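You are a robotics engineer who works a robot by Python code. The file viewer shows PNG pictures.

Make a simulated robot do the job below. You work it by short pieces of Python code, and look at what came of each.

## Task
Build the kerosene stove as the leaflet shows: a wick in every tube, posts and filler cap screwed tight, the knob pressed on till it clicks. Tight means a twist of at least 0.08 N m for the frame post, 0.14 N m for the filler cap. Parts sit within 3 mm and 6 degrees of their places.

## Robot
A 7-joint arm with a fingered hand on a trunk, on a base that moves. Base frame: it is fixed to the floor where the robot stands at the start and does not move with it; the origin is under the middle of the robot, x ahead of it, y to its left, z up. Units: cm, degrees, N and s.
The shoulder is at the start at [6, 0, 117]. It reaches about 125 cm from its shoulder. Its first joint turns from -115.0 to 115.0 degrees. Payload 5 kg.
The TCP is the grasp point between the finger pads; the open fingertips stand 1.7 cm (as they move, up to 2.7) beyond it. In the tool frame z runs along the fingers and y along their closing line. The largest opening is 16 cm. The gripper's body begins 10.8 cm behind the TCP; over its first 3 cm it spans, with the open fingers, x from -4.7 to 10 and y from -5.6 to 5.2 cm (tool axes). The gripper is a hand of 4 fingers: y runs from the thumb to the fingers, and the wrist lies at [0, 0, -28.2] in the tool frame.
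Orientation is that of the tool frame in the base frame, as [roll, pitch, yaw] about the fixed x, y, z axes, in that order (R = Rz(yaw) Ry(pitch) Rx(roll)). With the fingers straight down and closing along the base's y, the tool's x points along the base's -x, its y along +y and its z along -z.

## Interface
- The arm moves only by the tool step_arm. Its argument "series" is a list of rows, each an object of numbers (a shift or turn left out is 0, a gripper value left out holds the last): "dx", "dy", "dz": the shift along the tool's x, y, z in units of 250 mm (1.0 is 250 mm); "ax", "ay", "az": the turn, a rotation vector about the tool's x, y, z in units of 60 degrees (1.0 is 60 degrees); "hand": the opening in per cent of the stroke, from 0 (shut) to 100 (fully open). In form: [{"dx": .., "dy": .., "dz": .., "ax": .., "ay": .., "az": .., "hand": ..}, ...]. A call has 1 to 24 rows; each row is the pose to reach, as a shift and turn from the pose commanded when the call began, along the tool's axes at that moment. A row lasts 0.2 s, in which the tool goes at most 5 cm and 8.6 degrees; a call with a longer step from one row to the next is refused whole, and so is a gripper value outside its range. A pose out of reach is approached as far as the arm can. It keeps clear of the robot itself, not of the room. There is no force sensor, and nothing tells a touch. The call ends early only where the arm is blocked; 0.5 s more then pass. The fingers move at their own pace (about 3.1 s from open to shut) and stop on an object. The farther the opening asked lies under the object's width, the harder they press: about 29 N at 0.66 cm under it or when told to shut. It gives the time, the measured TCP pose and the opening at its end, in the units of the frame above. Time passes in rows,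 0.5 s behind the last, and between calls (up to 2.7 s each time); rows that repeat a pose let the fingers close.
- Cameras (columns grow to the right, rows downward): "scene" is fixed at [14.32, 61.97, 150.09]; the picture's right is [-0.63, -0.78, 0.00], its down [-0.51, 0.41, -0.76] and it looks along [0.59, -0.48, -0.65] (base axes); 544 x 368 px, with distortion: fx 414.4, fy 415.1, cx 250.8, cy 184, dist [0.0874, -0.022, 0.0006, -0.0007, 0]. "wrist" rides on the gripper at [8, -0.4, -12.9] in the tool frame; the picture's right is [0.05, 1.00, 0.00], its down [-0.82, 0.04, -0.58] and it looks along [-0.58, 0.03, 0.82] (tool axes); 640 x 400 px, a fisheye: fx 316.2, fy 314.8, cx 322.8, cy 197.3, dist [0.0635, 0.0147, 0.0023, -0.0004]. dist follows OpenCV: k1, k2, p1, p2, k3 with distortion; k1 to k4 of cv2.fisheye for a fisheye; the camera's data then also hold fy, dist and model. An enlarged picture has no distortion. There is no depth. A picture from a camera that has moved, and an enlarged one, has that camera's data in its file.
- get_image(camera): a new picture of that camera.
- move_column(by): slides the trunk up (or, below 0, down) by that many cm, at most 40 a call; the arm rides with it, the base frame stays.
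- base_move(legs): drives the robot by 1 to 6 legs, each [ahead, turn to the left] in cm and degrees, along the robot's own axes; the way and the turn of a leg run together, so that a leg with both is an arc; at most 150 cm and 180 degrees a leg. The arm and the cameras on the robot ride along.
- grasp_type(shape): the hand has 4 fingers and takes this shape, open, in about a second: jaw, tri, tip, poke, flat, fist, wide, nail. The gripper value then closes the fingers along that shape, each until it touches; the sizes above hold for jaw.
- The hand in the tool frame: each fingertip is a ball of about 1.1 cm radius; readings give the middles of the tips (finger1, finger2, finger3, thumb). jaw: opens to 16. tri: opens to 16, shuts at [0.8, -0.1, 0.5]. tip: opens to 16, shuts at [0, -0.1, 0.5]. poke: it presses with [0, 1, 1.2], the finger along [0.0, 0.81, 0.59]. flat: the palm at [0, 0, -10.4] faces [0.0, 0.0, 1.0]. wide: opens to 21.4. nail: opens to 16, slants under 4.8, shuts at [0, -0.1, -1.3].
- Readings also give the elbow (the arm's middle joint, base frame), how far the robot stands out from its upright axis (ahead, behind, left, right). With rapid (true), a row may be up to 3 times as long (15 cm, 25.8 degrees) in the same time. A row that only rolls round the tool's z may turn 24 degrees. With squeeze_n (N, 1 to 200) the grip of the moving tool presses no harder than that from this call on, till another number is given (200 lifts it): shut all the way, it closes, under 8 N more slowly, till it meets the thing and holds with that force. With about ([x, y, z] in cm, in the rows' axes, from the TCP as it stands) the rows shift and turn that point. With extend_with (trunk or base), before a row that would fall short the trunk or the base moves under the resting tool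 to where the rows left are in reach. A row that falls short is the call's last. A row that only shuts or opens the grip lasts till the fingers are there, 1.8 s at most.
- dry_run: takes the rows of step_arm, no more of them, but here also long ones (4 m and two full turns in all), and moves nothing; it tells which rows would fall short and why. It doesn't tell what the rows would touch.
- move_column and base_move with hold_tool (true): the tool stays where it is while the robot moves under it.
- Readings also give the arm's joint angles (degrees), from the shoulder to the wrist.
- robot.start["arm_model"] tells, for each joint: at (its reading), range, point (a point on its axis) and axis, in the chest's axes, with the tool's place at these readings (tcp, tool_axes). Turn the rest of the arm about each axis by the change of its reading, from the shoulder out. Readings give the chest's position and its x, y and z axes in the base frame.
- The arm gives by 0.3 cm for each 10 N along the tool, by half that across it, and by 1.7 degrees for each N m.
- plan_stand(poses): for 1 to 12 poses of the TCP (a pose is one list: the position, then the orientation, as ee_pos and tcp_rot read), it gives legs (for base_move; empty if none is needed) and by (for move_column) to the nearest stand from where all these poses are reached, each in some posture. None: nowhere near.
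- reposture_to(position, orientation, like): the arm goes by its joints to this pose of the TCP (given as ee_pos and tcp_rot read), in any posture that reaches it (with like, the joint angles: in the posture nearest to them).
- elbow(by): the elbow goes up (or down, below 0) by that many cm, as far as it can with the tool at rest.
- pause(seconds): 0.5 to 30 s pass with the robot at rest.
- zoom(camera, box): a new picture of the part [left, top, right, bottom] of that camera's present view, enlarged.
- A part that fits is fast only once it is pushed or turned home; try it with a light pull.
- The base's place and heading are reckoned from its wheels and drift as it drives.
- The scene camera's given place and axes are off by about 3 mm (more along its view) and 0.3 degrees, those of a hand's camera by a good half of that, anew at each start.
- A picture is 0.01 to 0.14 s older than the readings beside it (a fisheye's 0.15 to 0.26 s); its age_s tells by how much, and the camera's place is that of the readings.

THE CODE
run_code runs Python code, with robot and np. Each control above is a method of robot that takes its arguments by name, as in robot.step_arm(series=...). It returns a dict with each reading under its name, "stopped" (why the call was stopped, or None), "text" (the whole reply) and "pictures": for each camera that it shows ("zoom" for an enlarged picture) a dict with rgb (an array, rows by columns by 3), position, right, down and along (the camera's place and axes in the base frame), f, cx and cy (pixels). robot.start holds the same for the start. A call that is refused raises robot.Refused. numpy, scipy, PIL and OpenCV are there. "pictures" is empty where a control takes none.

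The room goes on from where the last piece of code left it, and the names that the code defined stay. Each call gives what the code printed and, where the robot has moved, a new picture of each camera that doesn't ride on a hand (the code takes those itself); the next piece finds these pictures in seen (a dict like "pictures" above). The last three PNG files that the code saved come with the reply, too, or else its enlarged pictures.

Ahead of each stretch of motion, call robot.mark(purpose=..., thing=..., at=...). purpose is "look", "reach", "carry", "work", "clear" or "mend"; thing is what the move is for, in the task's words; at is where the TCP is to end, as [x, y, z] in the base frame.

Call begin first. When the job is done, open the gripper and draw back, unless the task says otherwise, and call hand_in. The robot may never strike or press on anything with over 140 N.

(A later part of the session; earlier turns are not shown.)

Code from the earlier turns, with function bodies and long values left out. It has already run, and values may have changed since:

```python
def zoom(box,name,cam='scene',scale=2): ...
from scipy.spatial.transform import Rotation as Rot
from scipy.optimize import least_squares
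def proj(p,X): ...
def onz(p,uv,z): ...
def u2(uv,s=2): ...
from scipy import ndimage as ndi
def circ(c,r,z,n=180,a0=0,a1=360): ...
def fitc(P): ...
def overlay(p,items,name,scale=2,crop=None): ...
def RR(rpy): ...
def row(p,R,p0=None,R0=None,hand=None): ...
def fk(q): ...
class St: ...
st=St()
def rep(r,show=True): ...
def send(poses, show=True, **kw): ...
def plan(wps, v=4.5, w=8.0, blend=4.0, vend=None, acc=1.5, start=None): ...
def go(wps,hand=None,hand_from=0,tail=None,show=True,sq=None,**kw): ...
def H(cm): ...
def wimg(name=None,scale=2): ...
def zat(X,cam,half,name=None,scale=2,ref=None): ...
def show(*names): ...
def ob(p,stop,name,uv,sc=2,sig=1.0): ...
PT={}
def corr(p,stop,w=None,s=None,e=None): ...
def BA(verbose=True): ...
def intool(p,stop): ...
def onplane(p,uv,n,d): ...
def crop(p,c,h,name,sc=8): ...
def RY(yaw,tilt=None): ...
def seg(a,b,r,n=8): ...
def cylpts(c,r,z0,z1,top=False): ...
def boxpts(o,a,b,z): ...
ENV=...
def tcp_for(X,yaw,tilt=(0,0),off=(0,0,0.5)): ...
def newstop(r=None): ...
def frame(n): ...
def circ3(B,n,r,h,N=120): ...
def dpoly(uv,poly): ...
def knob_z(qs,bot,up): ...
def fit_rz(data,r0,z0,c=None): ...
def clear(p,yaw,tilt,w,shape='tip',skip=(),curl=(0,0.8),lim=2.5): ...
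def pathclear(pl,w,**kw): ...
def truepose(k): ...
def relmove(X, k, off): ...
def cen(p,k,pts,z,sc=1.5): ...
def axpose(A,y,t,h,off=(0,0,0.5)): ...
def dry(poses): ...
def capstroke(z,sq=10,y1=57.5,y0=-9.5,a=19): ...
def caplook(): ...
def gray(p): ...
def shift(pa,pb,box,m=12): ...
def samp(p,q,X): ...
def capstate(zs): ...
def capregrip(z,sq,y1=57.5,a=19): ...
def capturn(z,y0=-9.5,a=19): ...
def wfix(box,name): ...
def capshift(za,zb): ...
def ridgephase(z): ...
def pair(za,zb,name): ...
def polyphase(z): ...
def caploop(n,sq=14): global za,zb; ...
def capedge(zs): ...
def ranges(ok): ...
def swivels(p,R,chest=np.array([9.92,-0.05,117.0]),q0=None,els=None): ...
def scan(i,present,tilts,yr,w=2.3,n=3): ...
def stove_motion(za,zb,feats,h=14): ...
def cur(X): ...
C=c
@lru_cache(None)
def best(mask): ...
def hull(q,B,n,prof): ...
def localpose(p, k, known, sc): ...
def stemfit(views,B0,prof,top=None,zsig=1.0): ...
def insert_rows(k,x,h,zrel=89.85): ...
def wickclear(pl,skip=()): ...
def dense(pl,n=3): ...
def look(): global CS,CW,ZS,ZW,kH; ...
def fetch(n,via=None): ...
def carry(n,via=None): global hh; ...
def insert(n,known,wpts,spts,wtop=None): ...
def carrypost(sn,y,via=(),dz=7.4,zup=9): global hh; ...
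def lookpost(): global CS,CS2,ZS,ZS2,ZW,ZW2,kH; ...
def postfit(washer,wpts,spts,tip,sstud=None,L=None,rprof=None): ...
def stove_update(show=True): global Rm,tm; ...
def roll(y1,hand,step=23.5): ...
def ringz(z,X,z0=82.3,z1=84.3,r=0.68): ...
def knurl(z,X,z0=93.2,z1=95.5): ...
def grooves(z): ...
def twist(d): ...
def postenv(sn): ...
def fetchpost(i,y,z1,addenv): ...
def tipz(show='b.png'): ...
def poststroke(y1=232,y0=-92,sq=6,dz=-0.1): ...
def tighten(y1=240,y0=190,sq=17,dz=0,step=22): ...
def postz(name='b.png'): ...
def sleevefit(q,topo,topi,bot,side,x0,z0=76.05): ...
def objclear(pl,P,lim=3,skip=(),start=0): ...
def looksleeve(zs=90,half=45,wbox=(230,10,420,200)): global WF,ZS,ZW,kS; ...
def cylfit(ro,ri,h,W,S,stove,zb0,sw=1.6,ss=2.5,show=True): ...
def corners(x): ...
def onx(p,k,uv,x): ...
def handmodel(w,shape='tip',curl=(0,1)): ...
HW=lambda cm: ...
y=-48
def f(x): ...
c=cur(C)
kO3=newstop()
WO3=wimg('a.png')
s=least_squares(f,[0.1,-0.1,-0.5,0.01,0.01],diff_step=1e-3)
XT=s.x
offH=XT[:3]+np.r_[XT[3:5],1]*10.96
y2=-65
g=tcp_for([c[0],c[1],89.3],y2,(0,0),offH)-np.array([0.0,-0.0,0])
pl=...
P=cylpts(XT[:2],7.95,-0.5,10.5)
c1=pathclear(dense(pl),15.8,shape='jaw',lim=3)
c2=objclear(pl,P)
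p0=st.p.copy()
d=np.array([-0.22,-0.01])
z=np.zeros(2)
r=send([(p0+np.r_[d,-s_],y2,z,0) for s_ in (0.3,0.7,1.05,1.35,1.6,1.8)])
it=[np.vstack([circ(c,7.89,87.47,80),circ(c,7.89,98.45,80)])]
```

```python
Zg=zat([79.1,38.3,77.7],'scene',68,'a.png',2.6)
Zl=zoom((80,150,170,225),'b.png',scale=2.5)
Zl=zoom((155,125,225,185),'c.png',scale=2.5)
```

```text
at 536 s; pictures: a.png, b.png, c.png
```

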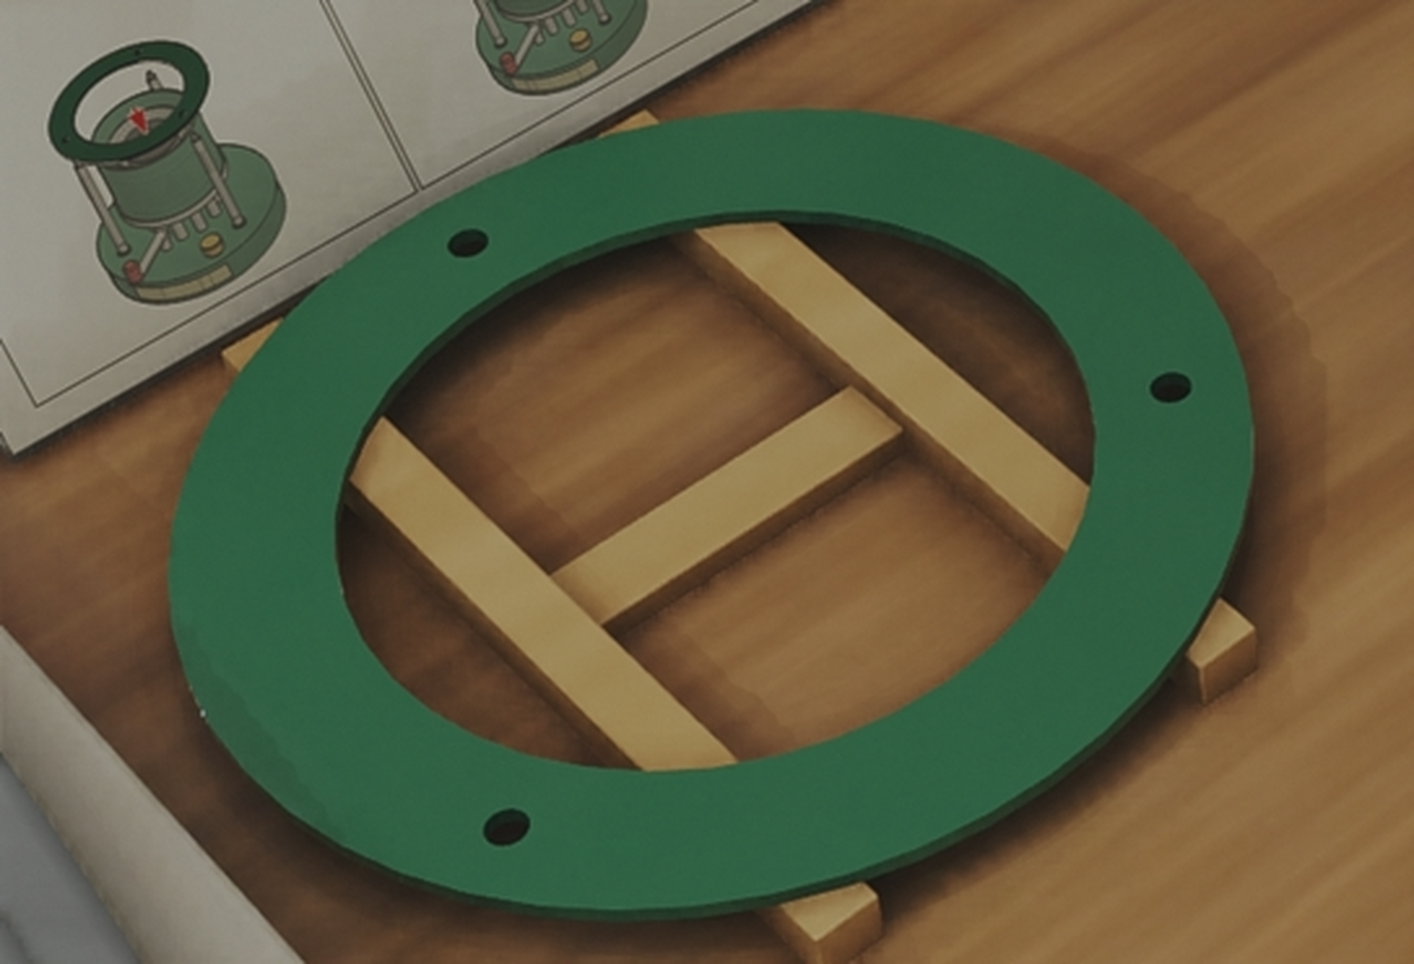

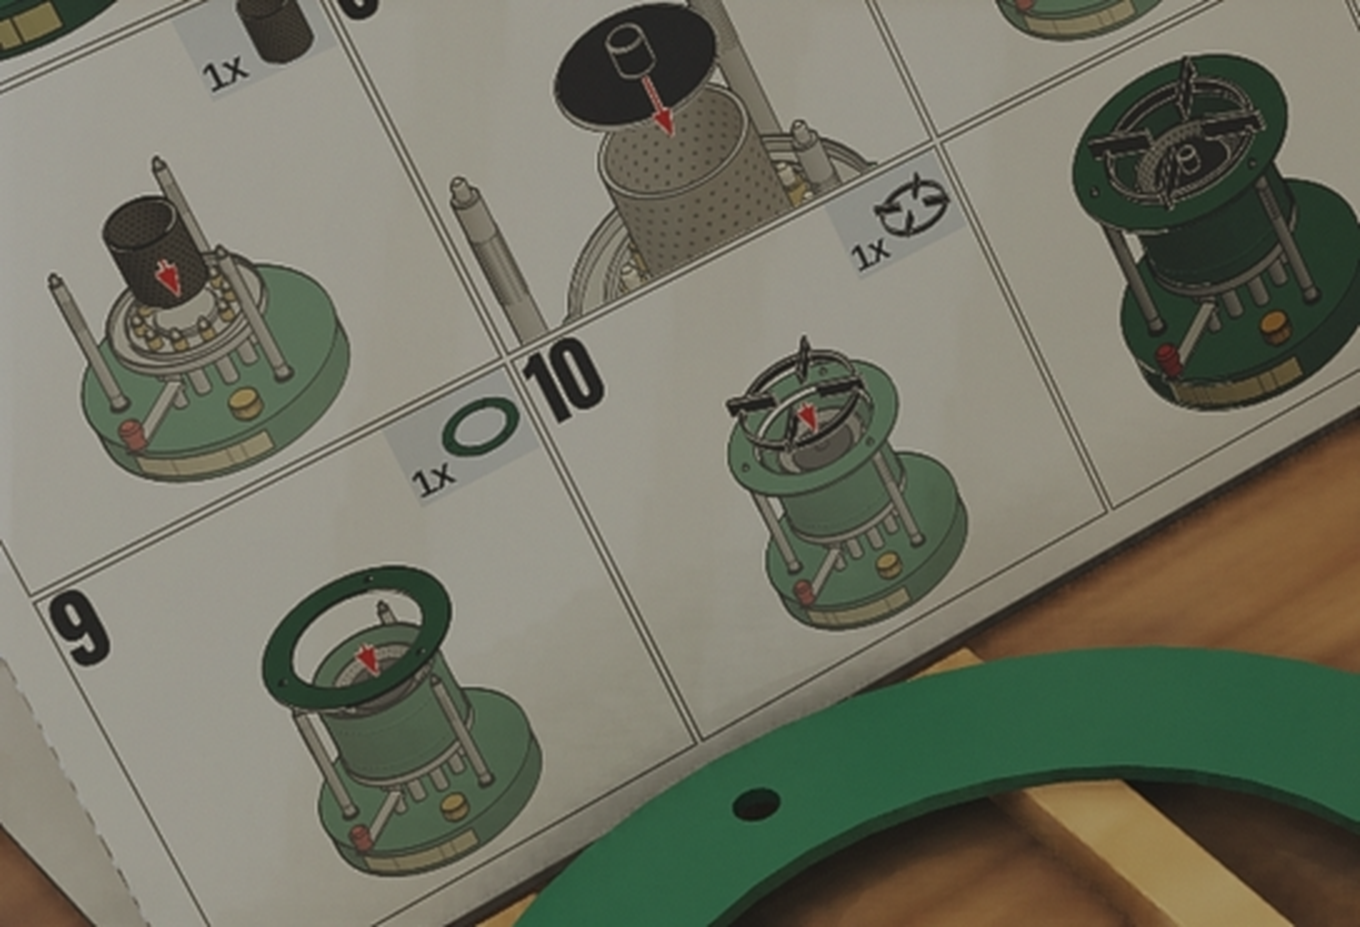

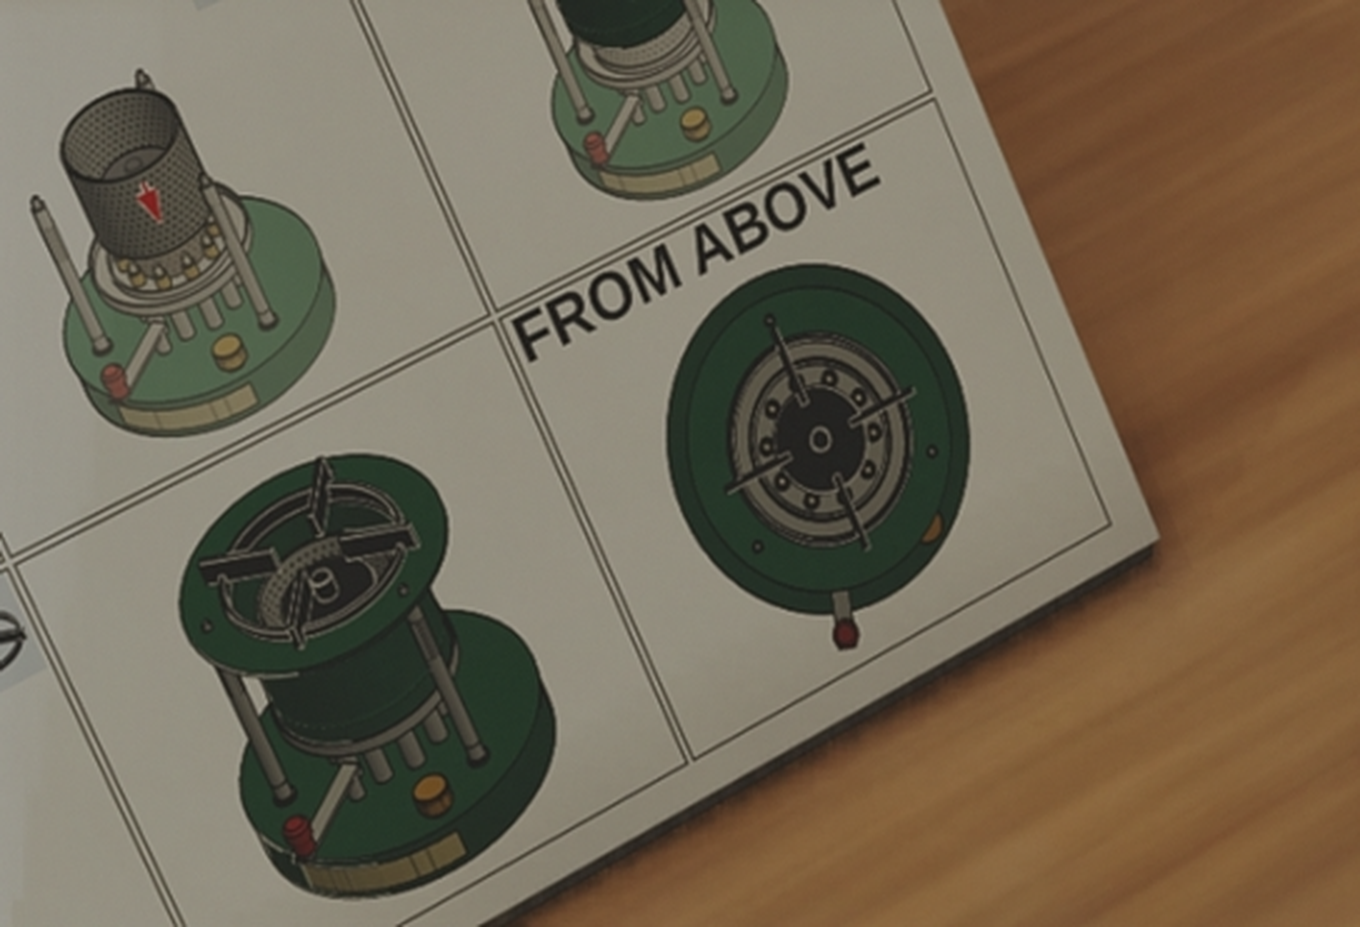

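```python
q=corr(Zg,'s'); S=2.6
ro=u2([(169,570),(830,109),(1253,440),(620,909),(300,300),(1130,203),(270,795),(1000,800),(550,155),(1190,635)],S)
ri=u2([(335,520),(780,210),(1095,440),(650,771),(440,325),(1020,285),(420,700),(950,683)],S)
hl=u2([(468,242),(1170,387),(506,827)],S)
for zt in (77.65,77.75):
    a=fitc(onz(q,ro,zt)); b=fitc(onz(q,ri,zt)); Hh=onz(q,hl,zt); d=Hh[:,:2]-a[0]; print(zt,a,b,np.linalg.norm(d,axis=1),np.degrees(np.arctan2(d[:,1],d[:,0])),Hh[:,:2].mean(0))
# thickness, batten heights
def dz(uv1,uv2,z1):
    A=onz(q,u2(uv1,S),z1); s=least_squares(lambda z:proj(q,[A[0],A[1],z[0]])[0]-u2(uv2,S),[z1-0.5]); return A,s.x-z1
print('thick',dz((780,210),(781,222),77.7),dz((620,909),(622,920),77.7))
print('batten',dz((1203,701),(1201,669),76.05),dz((1257,665),(1256,628),76.05),dz((882,930),(878,898),76.05))
c0=a[0]; u=np.array([np.cos(np.radians(5.6)),np.sin(np.radians(5.6))]); v=np.array([-u[1],u[0]])
for n,pts in dict(r_in=[(694,232),(903,430),(1064,551),(1201,669)],r_out=[(778,224),(1088,486),(1256,628)],l_in=[(385,419),(552,575),(736,763),(878,898)],l_out=[(350,481),(645,770),(817,935)],cross=[(850,388),(903,430),(553,574),(605,624)]).items():
    P=onz(q,u2(pts,S),77.27)[:,:2]-c0; print(n,np.c_[P@u,P@v].round(2).tolist())
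print([np.degrees(np.arctan2(*(cur(PT[s_])[:2]-cur(C))[::-1])) for s_ in ('sC','sA','sB')],[np.linalg.norm(cur(PT[s_])[:2]-cur(C)) for s_ in ('sC','sA','sB')],PT['rgA'],PT['rgB'],PT['rgC'])
```

```text
77.65 (array([79.21, 38.24]), np.float64(11.797934378781406), np.float64(0.053831412848708675)) (array([79.21, 38.25]), np.float64(8.341180572081576), np.float64(0.07274526059809412)) [10.14 10.09 10.13] [   5.68 -114.39  125.66] [79.21 38.26]
77.75 (array([79.12, 38.27]), np.float64(11.781619759463224), np.float64(0.053756972783207214)) (array([79.12, 38.29]), np.float64(8.32964607957423), np.float64(0.07264466576549734)) [10.13 10.07 10.12] [   5.68 -114.39  125.66] [79.12 38.29]
thick (array([85.58, 33.05, 77.7 ]), array([-0.39])) (array([69.96, 45.66, 77.7 ]), array([-0.35]))
batten (array([68.21, 32.91, 76.05]), array([1.05])) (array([68.3 , 31.44, 76.05]), array([1.22])) (array([67.38, 41.36, 76.05]), array([1.05]))
r_in [[7.15, -4.17], [-1.46, -3.87], [-6.85, -4.21], [-11.52, -4.23]]
r_out [[5.97, -5.74], [-5.72, -5.78], [-11.47, -5.79]]
l_in [[7.04, 4.25], [0.45, 4.14], [-6.64, 4.28], [-11.53, 4.23]]
l_out [[5.95, 5.81], [-5.46, 5.74], [-11.4, 5.65]]
cross [[0.44, -3.79], [-1.46, -3.87], [0.46, 4.11], [-1.53, 4.1]]
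[np.float64(3.850842427792952), np.float64(123.84831257163562), np.float64(-116.01072798639805)] [np.float64(10.09999999999999), np.float64(10.122883029946273), np.float64(10.115689878171203)] [89.16 39.32 77.74] [73.21 46.49 77.74] [74.99 29.01 77.74]
at 536 s; pictures: none, as the robot has not moved
```

```python
c=cur(C); ENV['shieldS']=cylpts(c,7.89,87.5,98.45); ENV['shieldS']=np.vstack([ENV['shieldS'],circ(c,7.56,98.45,100)])
RC=np.array([79.15,38.27]); ang=185.68; ur=np.array([np.cos(np.radians(ang)),np.sin(np.radians(ang))])
y=ang+90-360; tl=np.array([0,-3.5])
gR=np.r_[RC+ur*9.95,78.45]
p0=st.p.copy()
pl=plan([(p0+[0,0,6],y2),(np.r_[gR[:2]+[0,-9],102],y+4,tl*0.7),(gR+[0,0,9],y,tl),(gR+[0,0,2.2],y,tl)],blend=[2.5,7,3],acc=1.6,vend=1.1,v=4.2)
n=len(pl); hs=[18 if i<3 else 5.8 for i in range(n)]; ws=[max(5.8,18-1.0*max(0,i-4)) for i in range(n)]
out={}
for (p,yy,tt),w in zip(dense(pl),np.repeat(ws,3)):
    for k,v_ in clear(p,yy,tt,w,'jaw',lim=4).items(): out[k]=min(out.get(k,9),v_)
print(n,ws[-1],[round(p[2],1) for p,_,_ in pl[:5]],out,clear(gR,y,tl,5.8,'jaw',lim=6)); print(dry(pl+[(gR,y,tl)]))
print([(j['at'],j['range']) for j in robot.start['arm_model']['joints']] if 'joints' in robot.start['arm_model'] else robot.start['arm_model'])
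```

```text
16 7.0 [np.float64(99.5), np.float64(102.7), np.float64(103.7), np.float64(103.4), np.float64(103.2)] {'PB': 2.27, 'PC': 1.51, 'sprS': 3.43, 'outerS': 1.8, 'shieldS': -0.34, 'PA': 2.79, 'ring': 2.33} {'ring': 0.86}
every row is in reach

{'at': [77.63, 13.95, 36.17, 123.9, -11.53, 45.36, -124.11], 'range': [[-112.0, 112.0], [-18.0, 155.0], [-147.0, 147.0], [2.0, 147.0], [-164.0, 164.0], [-115.0, 115.0], [-172.0, 172.0]], 'point': [[6.0, 0.01, -9.99], [6.0, 0.01, 0.01], [6.77, -3.52, 14.54], [11.79, -14.5, 47.62], [22.45, -22.77, 40.27], [40.91, -35.27, 18.25], [40.91, -35.27, 11.25]], 'axis': [[0.0, -0.0001, -1.0], [0.9768, 0.2143, 0.0], [0.0516, -0.2353, 0.9705], [0.6658, 0.7324, 0.1422], [0.589, -0.399, -0.7027], [0.5608, 0.828, -0.0001], [-0.0001, 0.0, -1.0]], 'slides': [False, False, False, False, False, False, False], 'tcp': [40.91, -35.27, -9.93], 'tool_axes': [[-1.0, 0.0, 0.0001], [0.0, 1.0, 0.0], [-0.0001, 0.0, -1.0]]}
at 536 s; pictures: scene
```

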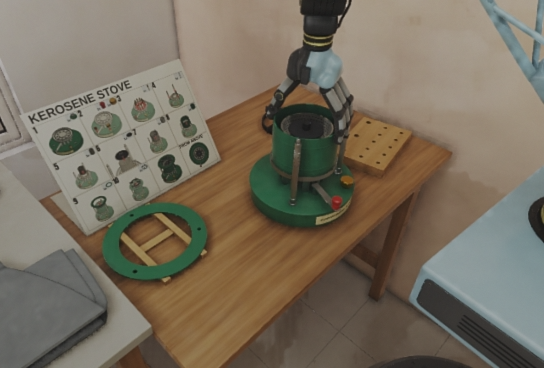

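```python
robot.mark(purpose='clear',thing='green shield',at=(p0+[0,0,6]).tolist())
send([(p0,y2,(0,0),HW(18))],show=False)
robot.mark(purpose='reach',thing='top ring',at=gR.tolist())
r=send([(p,yy,tt,HW(18 if i<2 else 5.9)) for i,(p,yy,tt) in enumerate(pl)]); print(r['fingertips'],r['stands out'],r['elbow'])
kR=newstop(); WR=wimg()
RI=lambda dz=0:[circ(RC,11.78,77.7+dz,120),circ(RC,8.33,77.7+dz,100),np.array([[RC[0]+10.11*np.cos(np.radians(a_)),RC[1]+10.11*np.sin(np.radians(a_)),77.7+dz] for a_ in (5.68,125.66,245.61)])]
overlay(corr(WR,kR),RI(),'a.png')
ZR=zat([70,37.3,79],'scene',60,'b.png',2.2)
Zs=zat([c[0],c[1],95],'scene',60); overlay(corr(Zs,'s'),[circ(c,7.89,98.45,80)],'c.png',2.2)
```

```text
t 541.3 pos [69.21, 37.19, 80.56] err [-0.04 -0.1  -0.09] roterr [-0.2  -0.02  0.02] w 5.95 q [-71.2, 64.2, -52.6, 102.2, 65.0, 54.4, 161.4]  
[[2.98, 4.02, 0.65], [0.03, 4.04, 0.53], [-3.0, 3.94, 0.62], [0.0, -4.27, 0.35]] [68.6, 31.0, 51.2, 35.0] [34.32, 42.31, 136.61]
at 541 s; pictures: scene, a.png, b.png, c.png
```

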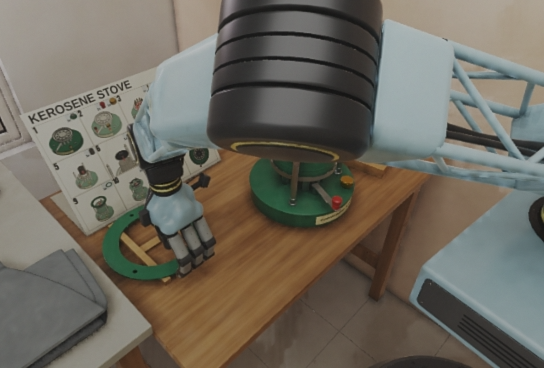

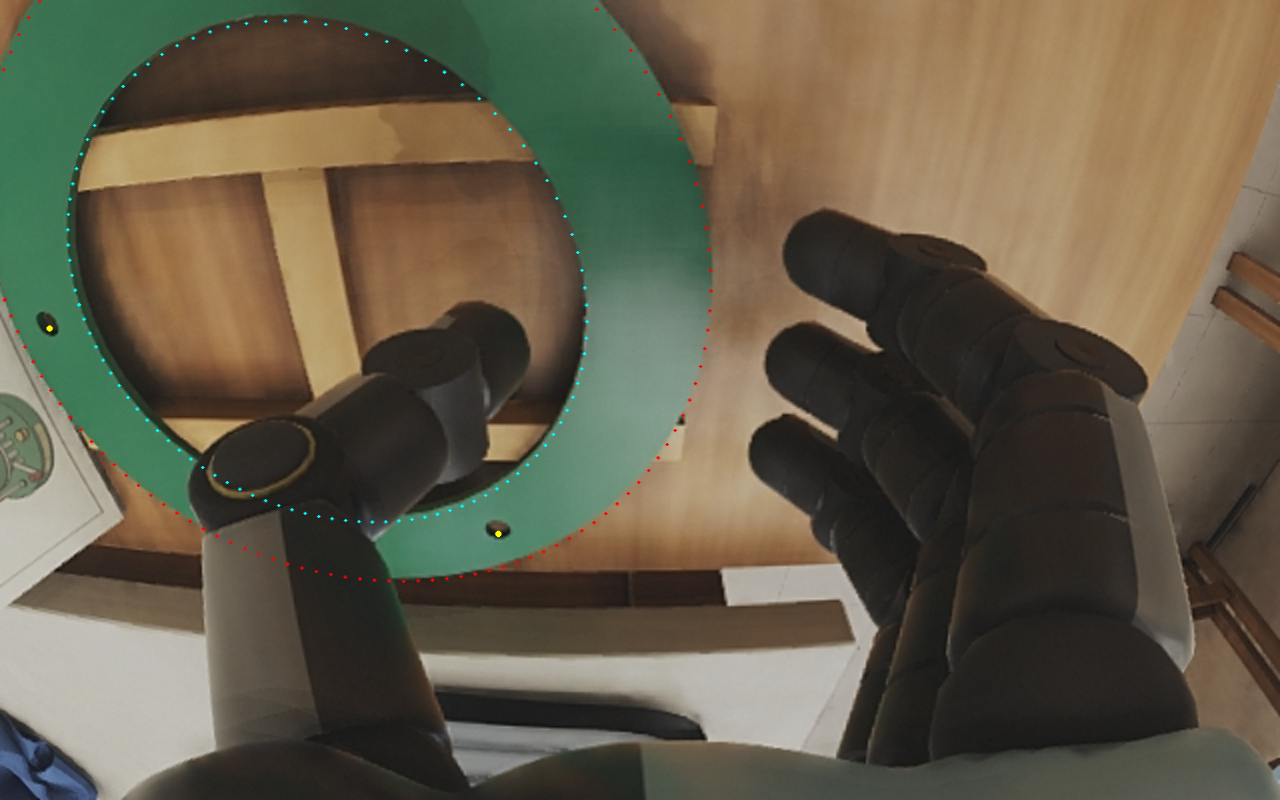

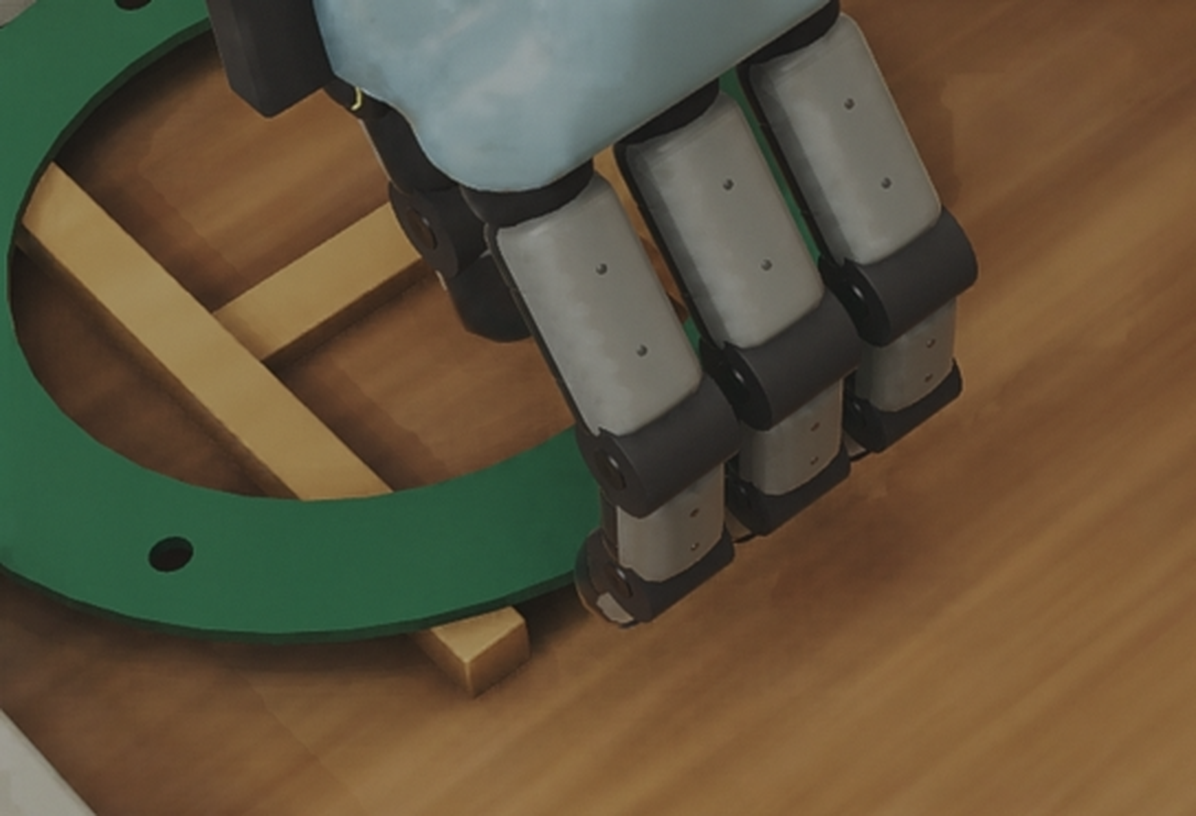

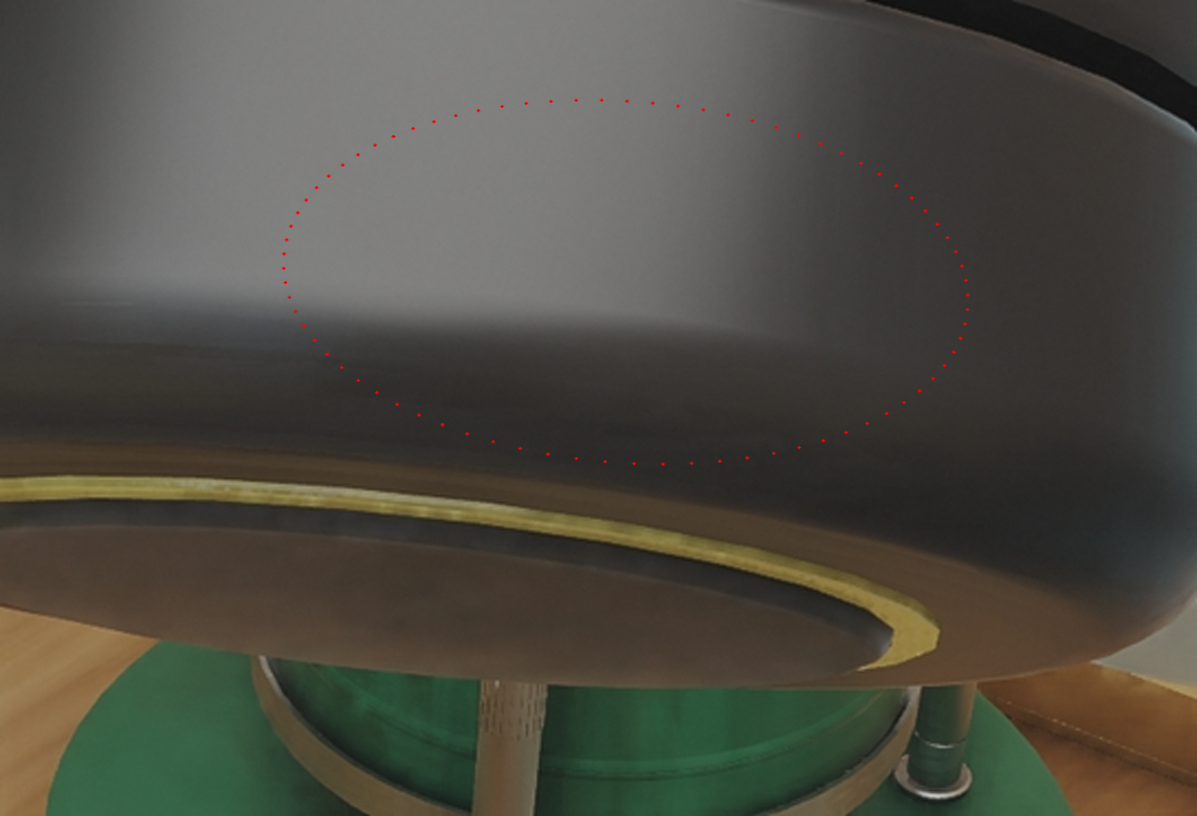

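```python
def edgepts(p,q,B,n,r,inner,N=120,half=5,minc=12):
    # steepest green edge near the projected circle
    X=circ3(B,n,r,0,N)[:-1]; X2=circ3(B,n,r+(0.3 if inner else -0.3),0,N)[:-1]
    uv=proj(q,X); t=np.roll(uv,-1,0)-np.roll(uv,1,0); nn=np.c_[-t[:,1],t[:,0]]; nn/=np.linalg.norm(nn,axis=1)[:,None]; nn*=np.sign(((proj(q,X2)-uv)*nn).sum(1))[:,None]
    im=p['rgb'].astype(float); G=im[...,1]-im[...,0]; Hh,Wd=G.shape; s_=np.arange(-half-2,half+2.01,0.25); out=[]
    for u_,m in zip(uv,nn):
        P=u_+np.outer(s_,m)
        if P.min()<1 or P[:,0].max()>Wd-2 or P[:,1].max()>Hh-2: continue
        pr=ndi.map_coordinates(G,[P[:,1],P[:,0]],order=1); d=ndi.gaussian_filter1d(pr,3,order=1); i=d[8:-8].argmax()+8
        if pr[min(i+8,len(pr)-1)]>18 and pr[min(i+8,len(pr)-1)]-pr[i-8]>minc: out.append(P[i])
    return np.array(out).reshape(-1,2)
def holes3(x):
    R=Rot.from_rotvec(np.radians([x[3],x[4],0]))*Rot.from_euler('z',x[5],degrees=True)
    return x[:3]+R.apply([[10.11*np.cos(a_),10.11*np.sin(a_),0] for a_ in np.radians([0,120,240])]),R.apply([0,0,1])
def ringfit(views,x0,free=(0,1,2,3,4,5),it=2):
    # views: (picture, camera, {hole:uv}, half, weight)
    x=np.array(x0,float); free=list(free)
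    for k in range(it):
        n=holes3(x)[1]; E=[(edgepts(p,q,x[:3],n,11.78,False,half=h),edgepts(p,q,x[:3],n,8.33,True,half=h)) for p,q,_,h,_ in views]
        def f(v):
            xx=x.copy(); xx[free]=v; Hh,n=holes3(xx); r=[]
            for (p,q,hs,_,w),(eo,ei) in zip(views,E):
                r+=[dpoly(eo,proj(q,circ3(xx[:3],n,11.78,0,180)))*w*0.5,dpoly(ei,proj(q,circ3(xx[:3],n,8.33,0,180)))*w*0.5]+[(proj(q,Hh[i])[0]-uv)*w*1.5 for i,uv in hs.items()]
            return np.concatenate(r)
        D=np.diag(np.array([.005]*3+[.02]*3)[free])
        s=least_squares(f,x[free],loss='soft_l1',f_scale=0.3,jac=lambda v:np.array([(f(v+d)-f(v-d))/(2*d.sum()) for d in D]).T); x[free]=s.x
    print('ring',x,'n',[(len(a),len(b)) for a,b in E],'med',np.median(abs(s.fun)).round(2)); return x
qw=corr(WR,kR)
xr=ringfit([(WR,qw,{0:u2([47,323]),1:u2([497,529])},4,1)],[*RC,77.7,0,0,5.68])
xr=ringfit([(WR,qw,{0:u2([47,323]),1:u2([497,529])},4,1)],[*RC,77.7,0,0,5.68],free=(0,1,2,5))
p,R=truepose(kR); print('band middle in tool',R.inv().apply(np.r_[xr[:2]+ur*10.05,xr[2]]-p))
Hh,n=holes3(xr); overlay(qw,[circ3(xr[:3],n,11.78,0),circ3(xr[:3],n,8.33,0),Hh],'a.png')
```

```text
ring [79.17 38.12 77.64  0.03 -0.21  5.51] n [(63, 100)] med 0.15
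ring [79.18 38.11 77.65  0.    0.    5.63] n [(61, 98)] med 0.23
band middle in tool [ 0.06 -0.14  2.9 ]
at 541 s; pictures: a.png
```

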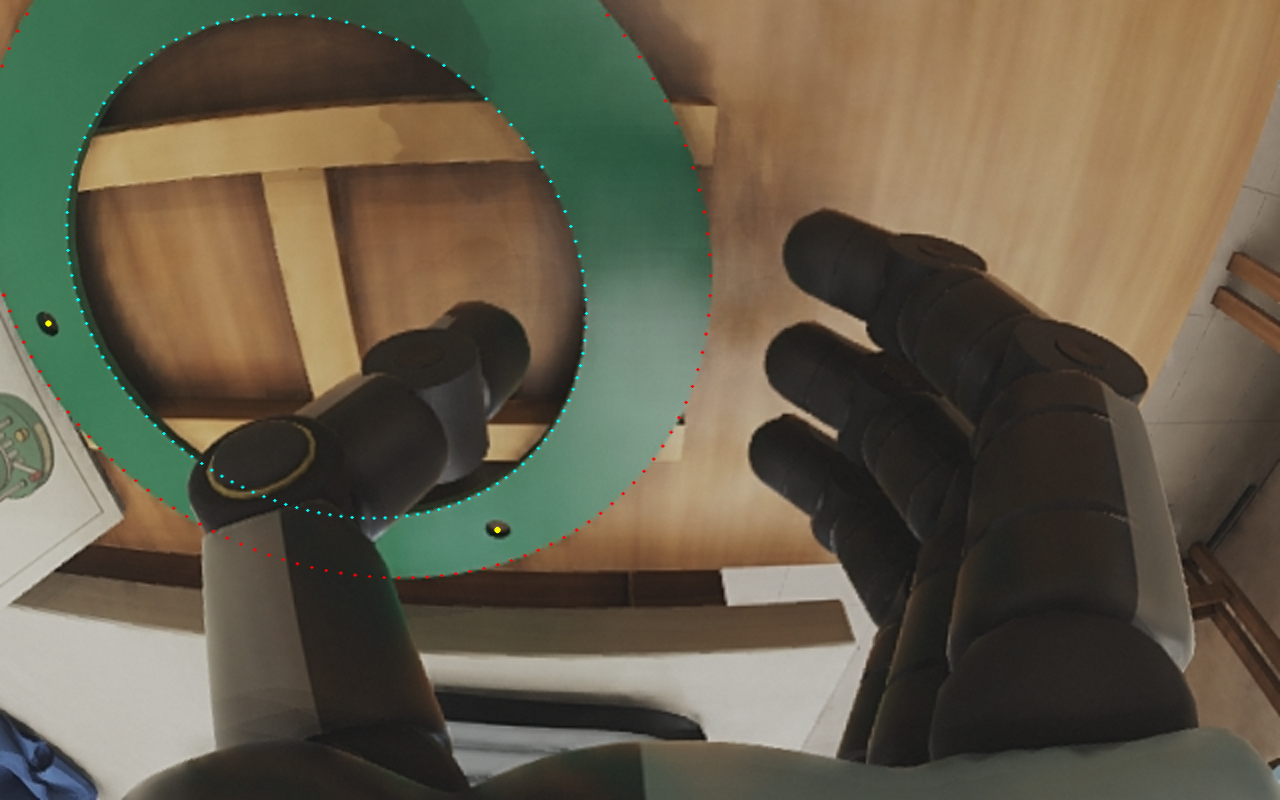

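```python
g=st.p+np.r_[ur*0.1+[0,-0.04],-2.38]; p0=st.p.copy()
r=send([(p0+(g-p0)*k,y,tl,HW(5.2)) for k in (0.35,0.7,0.92,1.0)]+[(g,y,tl,0),(g,y,tl,0)],squeeze_n=24); print(r['fingertips'])
kR2=newstop(); WR2=wimg(); qw=corr(WR2,kR2)
xr2=ringfit([(WR2,qw,{},4,1)],xr,free=(0,1,2,3,4)); p,R=truepose(kR2); print('band middle in tool',R.inv().apply(np.r_[xr2[:2]+ur*10.05,xr2[2]]-p))
Hh,n=holes3(xr2); overlay(qw,[circ3(xr2[:3],n,11.78,0),circ3(xr2[:3],n,8.33,0),Hh],'a.png')
ZR=zat([70,37.3,78],'scene',45,'b.png',2.2)
```

```text
t 544.0 pos [69.31, 37.3, 78.31] err [0.16 0.06 0.04] roterr [-0.09 -0.11  0.12] w 2.66 q [-70.1, 65.8, -50.8, 101.7, 66.4, 52.8, 160.6]  
[[3.04, 2.29, 0.6], [-0.02, 2.43, 0.66], [-2.94, 2.2, 0.66], [0.01, -2.59, 0.39]]
ring [79.28 38.19 77.55  0.14 -0.11  5.63] n [(46, 96)] med 0.13
band middle in tool [ 0.1  -0.01  0.76]
at 544 s; pictures: scene, a.png, b.png
```

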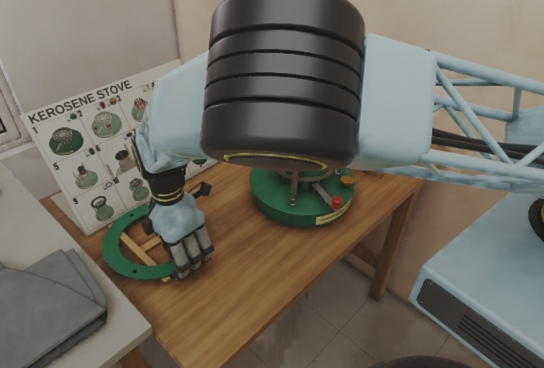

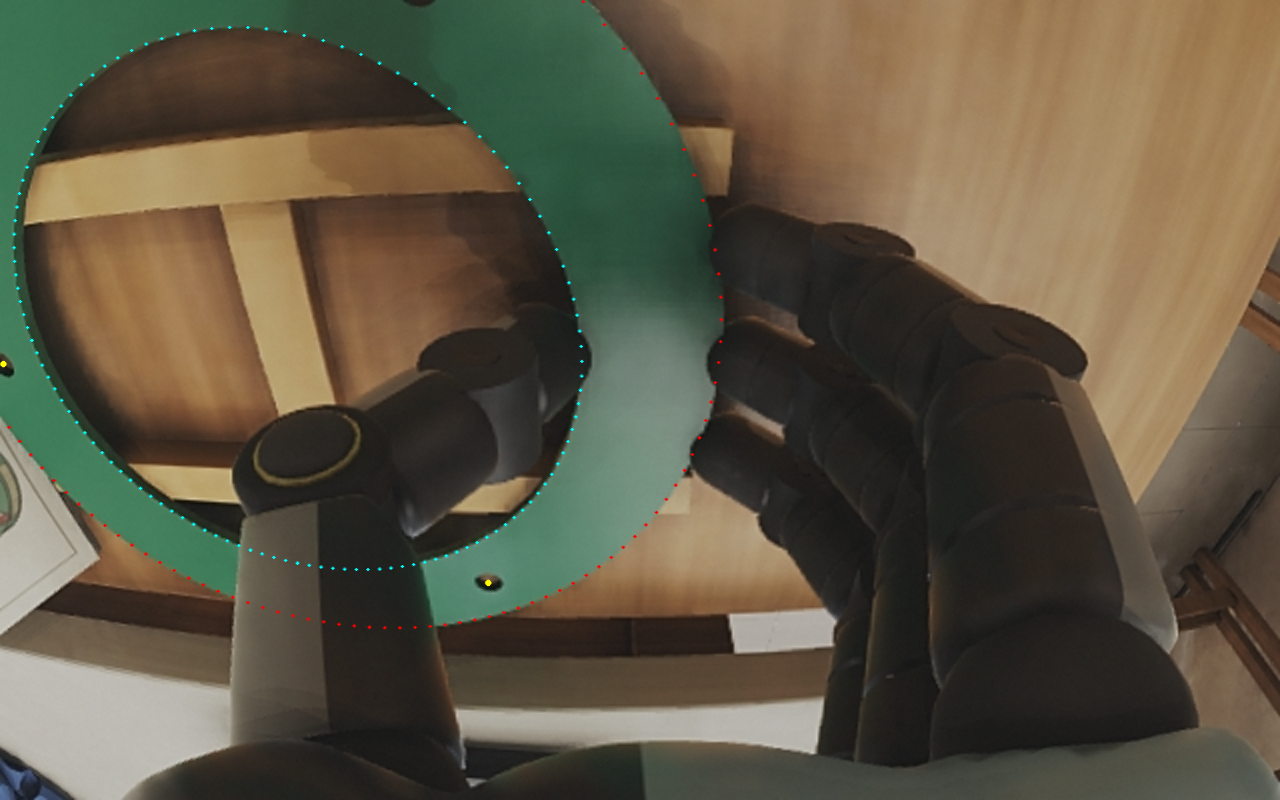

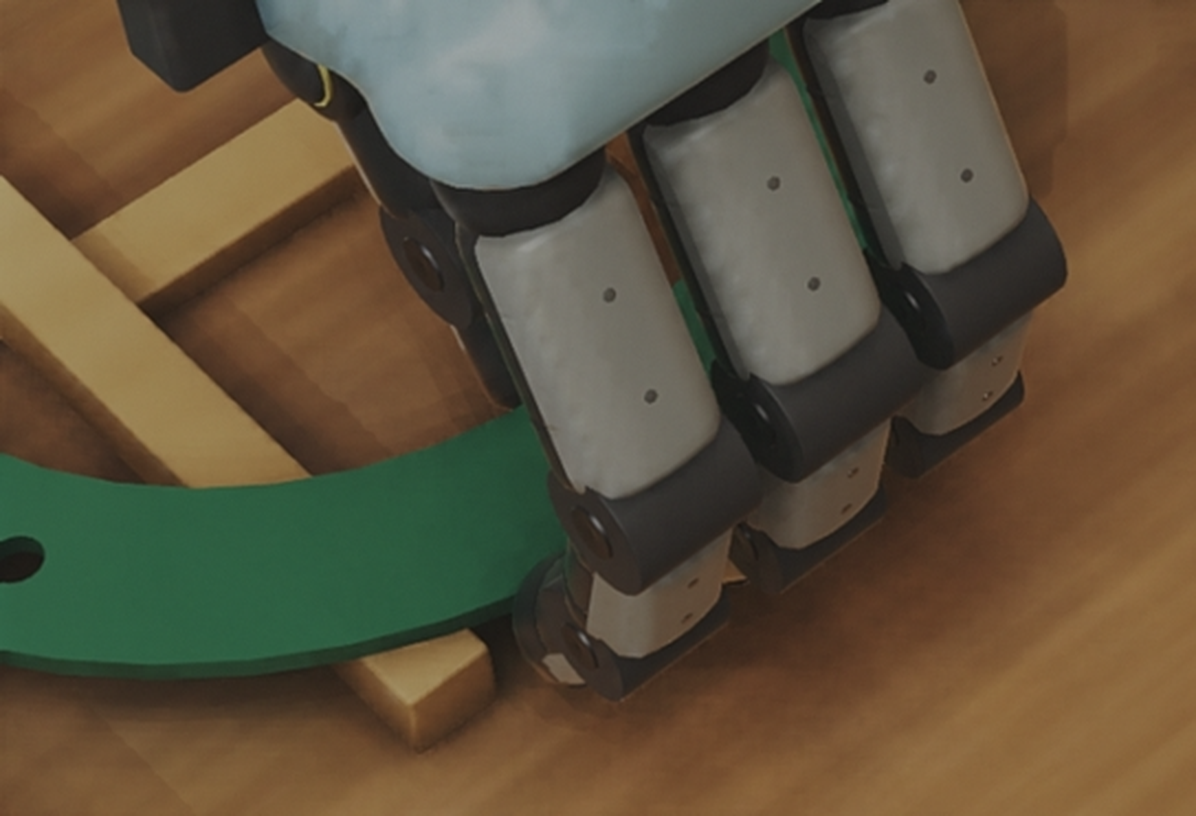

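```python
p0=st.p.copy(); c=cur(C); robot.mark(purpose='carry',thing='top ring',at=[c[0]-10,c[1]-0.7,100.3])
r=send([(p0+[-0.1*d,-0.05*d,d],y,tl,0) for d in (0.3,0.9,1.8,3.0)]); print(r['fingertips'])
kR3=newstop(); WR3=wimg(); qw=corr(WR3,kR3)
x0=xr2+[-0.3,-0.15,2.7,0,1.5,0]
xr3=ringfit([(WR3,qw,{},10,1)],x0,free=(0,1,2,3,4),it=3); xr3=ringfit([(WR3,qw,{},4,1)],xr3,free=(0,1,2,3,4))
Hh,n=holes3(xr3); overlay(qw,[circ3(xr3[:3],n,11.78,0),circ3(xr3[:3],n,8.33,0),Hh],'a.png')
ZR=zat([77,38,80],'scene',68,'b.png',2.2); overlay(corr(ZR,'s'),[circ3(xr3[:3],n,11.78,0),circ3(xr3[:3],n,8.33,0),Hh],'b.png',2.2)
```

```text
t 545.3 pos [68.84, 36.92, 81.33] err [-0.01 -0.17  0.06] roterr [-0.09 -0.11  0.12] w 1.82 q [-71.7, 63.4, -52.8, 103.3, 64.9, 54.1, 161.0]  
[[3.02, 1.15, 0.24], [-0.05, 1.27, 0.24], [-3.0, 1.25, 0.32], [0.07, -0.71, -0.28]]
ring [79.04 38.07 78.77  5.9   4.8   5.63] n [(17, 53)] med 0.42
ring [78.73 38.1  78.79  0.48  5.43  5.63] n [(25, 71)] med 0.29
at 546 s; pictures: scene, a.png, b.png
```

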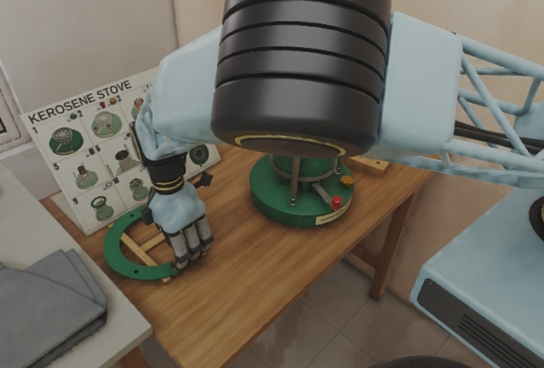

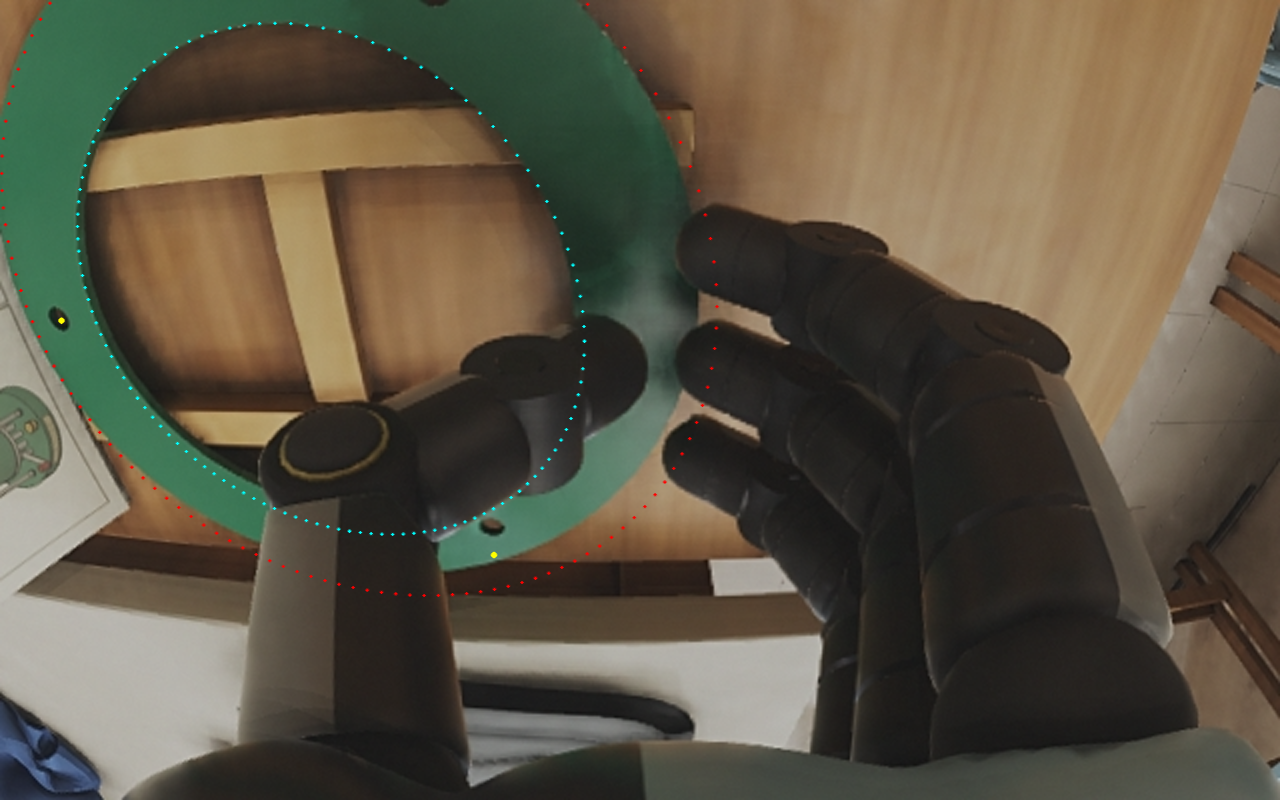

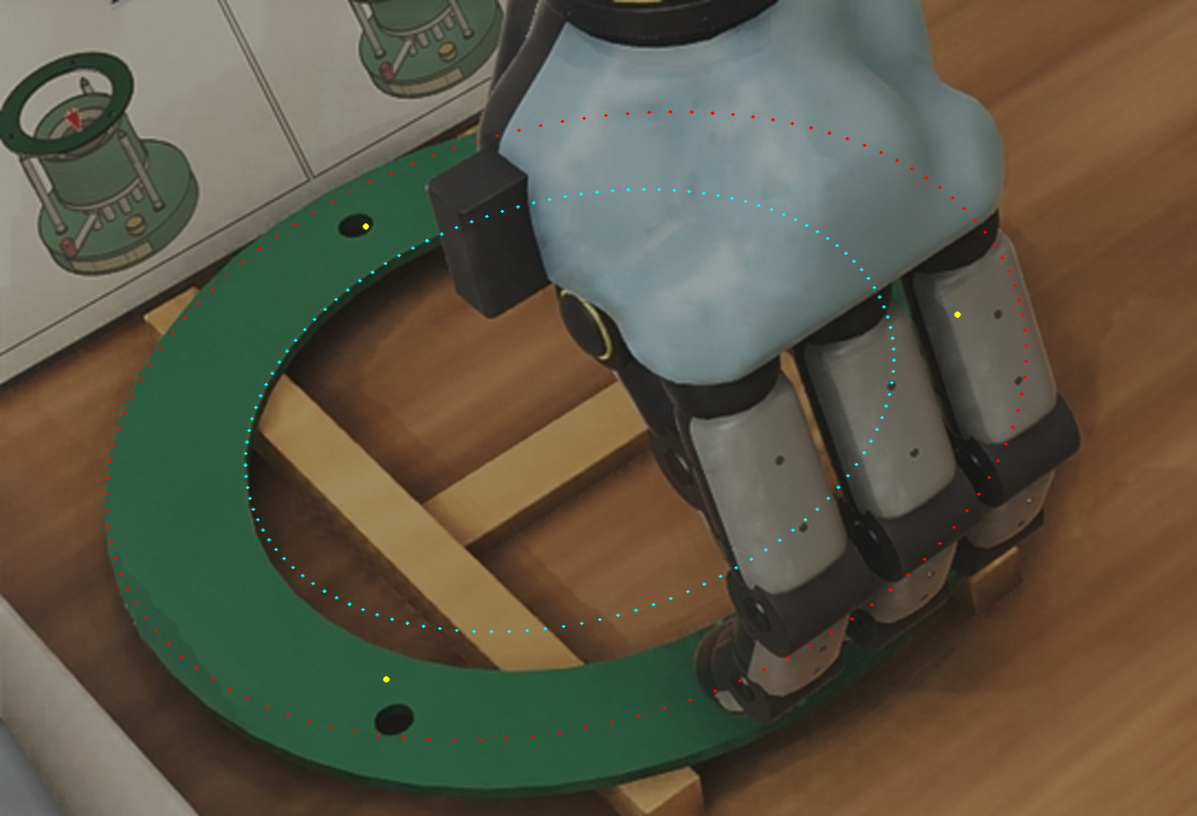

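```python
qs=corr(ZR,'s'); qw=corr(WR3,kR3)
xa=ringfit([(ZR,qs,{0:u2([355,225],2.2),1:u2([394,719],2.2)},4,1)],[*RC,77.7,0,0,5.68],free=(0,1,5))
xb=ringfit([(WR3,qw,{0:u2([58,318]),1:u2([492,526])},5,1)],[*RC,77.65,0,0,5.68])
Hh,n=holes3(xb); overlay(qw,[circ3(xb[:3],n,11.78,0),circ3(xb[:3],n,8.33,0),Hh],'a.png')
Hh,n=holes3(xa); overlay(qs,[circ3(xa[:3],n,11.78,0),circ3(xa[:3],n,8.33,0),Hh],'b.png',2.2)
Z=zoom((220,120,420,280),'c.png','wrist',1.6)
print(st.last['text'])
```

```text
ring [79.03 38.17 77.7   0.    0.    6.15] n [(59, 59)] med 0.25
ring [79.01 38.15 77.94 -0.4   1.72  5.75] n [(54, 70)] med 0.13
clock: 545.3
ee_pos: [68.84, 36.92, 81.33]
tcp_rot: [176.6, -0.1, -84.2]
gripper_width: 1.82
shape: wide
fingertips: [[3.02, 1.15, 0.24], [-0.05, 1.27, 0.24], [-3.0, 1.25, 0.32], [0.07, -0.71, -0.28]]
joint angles: [-71.7, 63.4, -52.8, 103.3, 64.9, 54.1, 161.0]
elbow: [33.35, 42.15, 136.74]
joints allow a turn about the tool's z of: [10.0, -360.0]
trunk travel left (down, up): [-52.5, 46.5]
robot x, y, heading: [9.87, -0.01, -0.1]
stands out: [66.6, 31.0, 51.2, 35.0]
chest position: [9.97, 0.02, 117.06]
chest axes: [[1.0, -0.001, -0.0002], [0.001, 1.0, -0.0004], [0.0002, 0.0004, 1.0]]
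at 546 s; pictures: a.png, b.png, c.png
```

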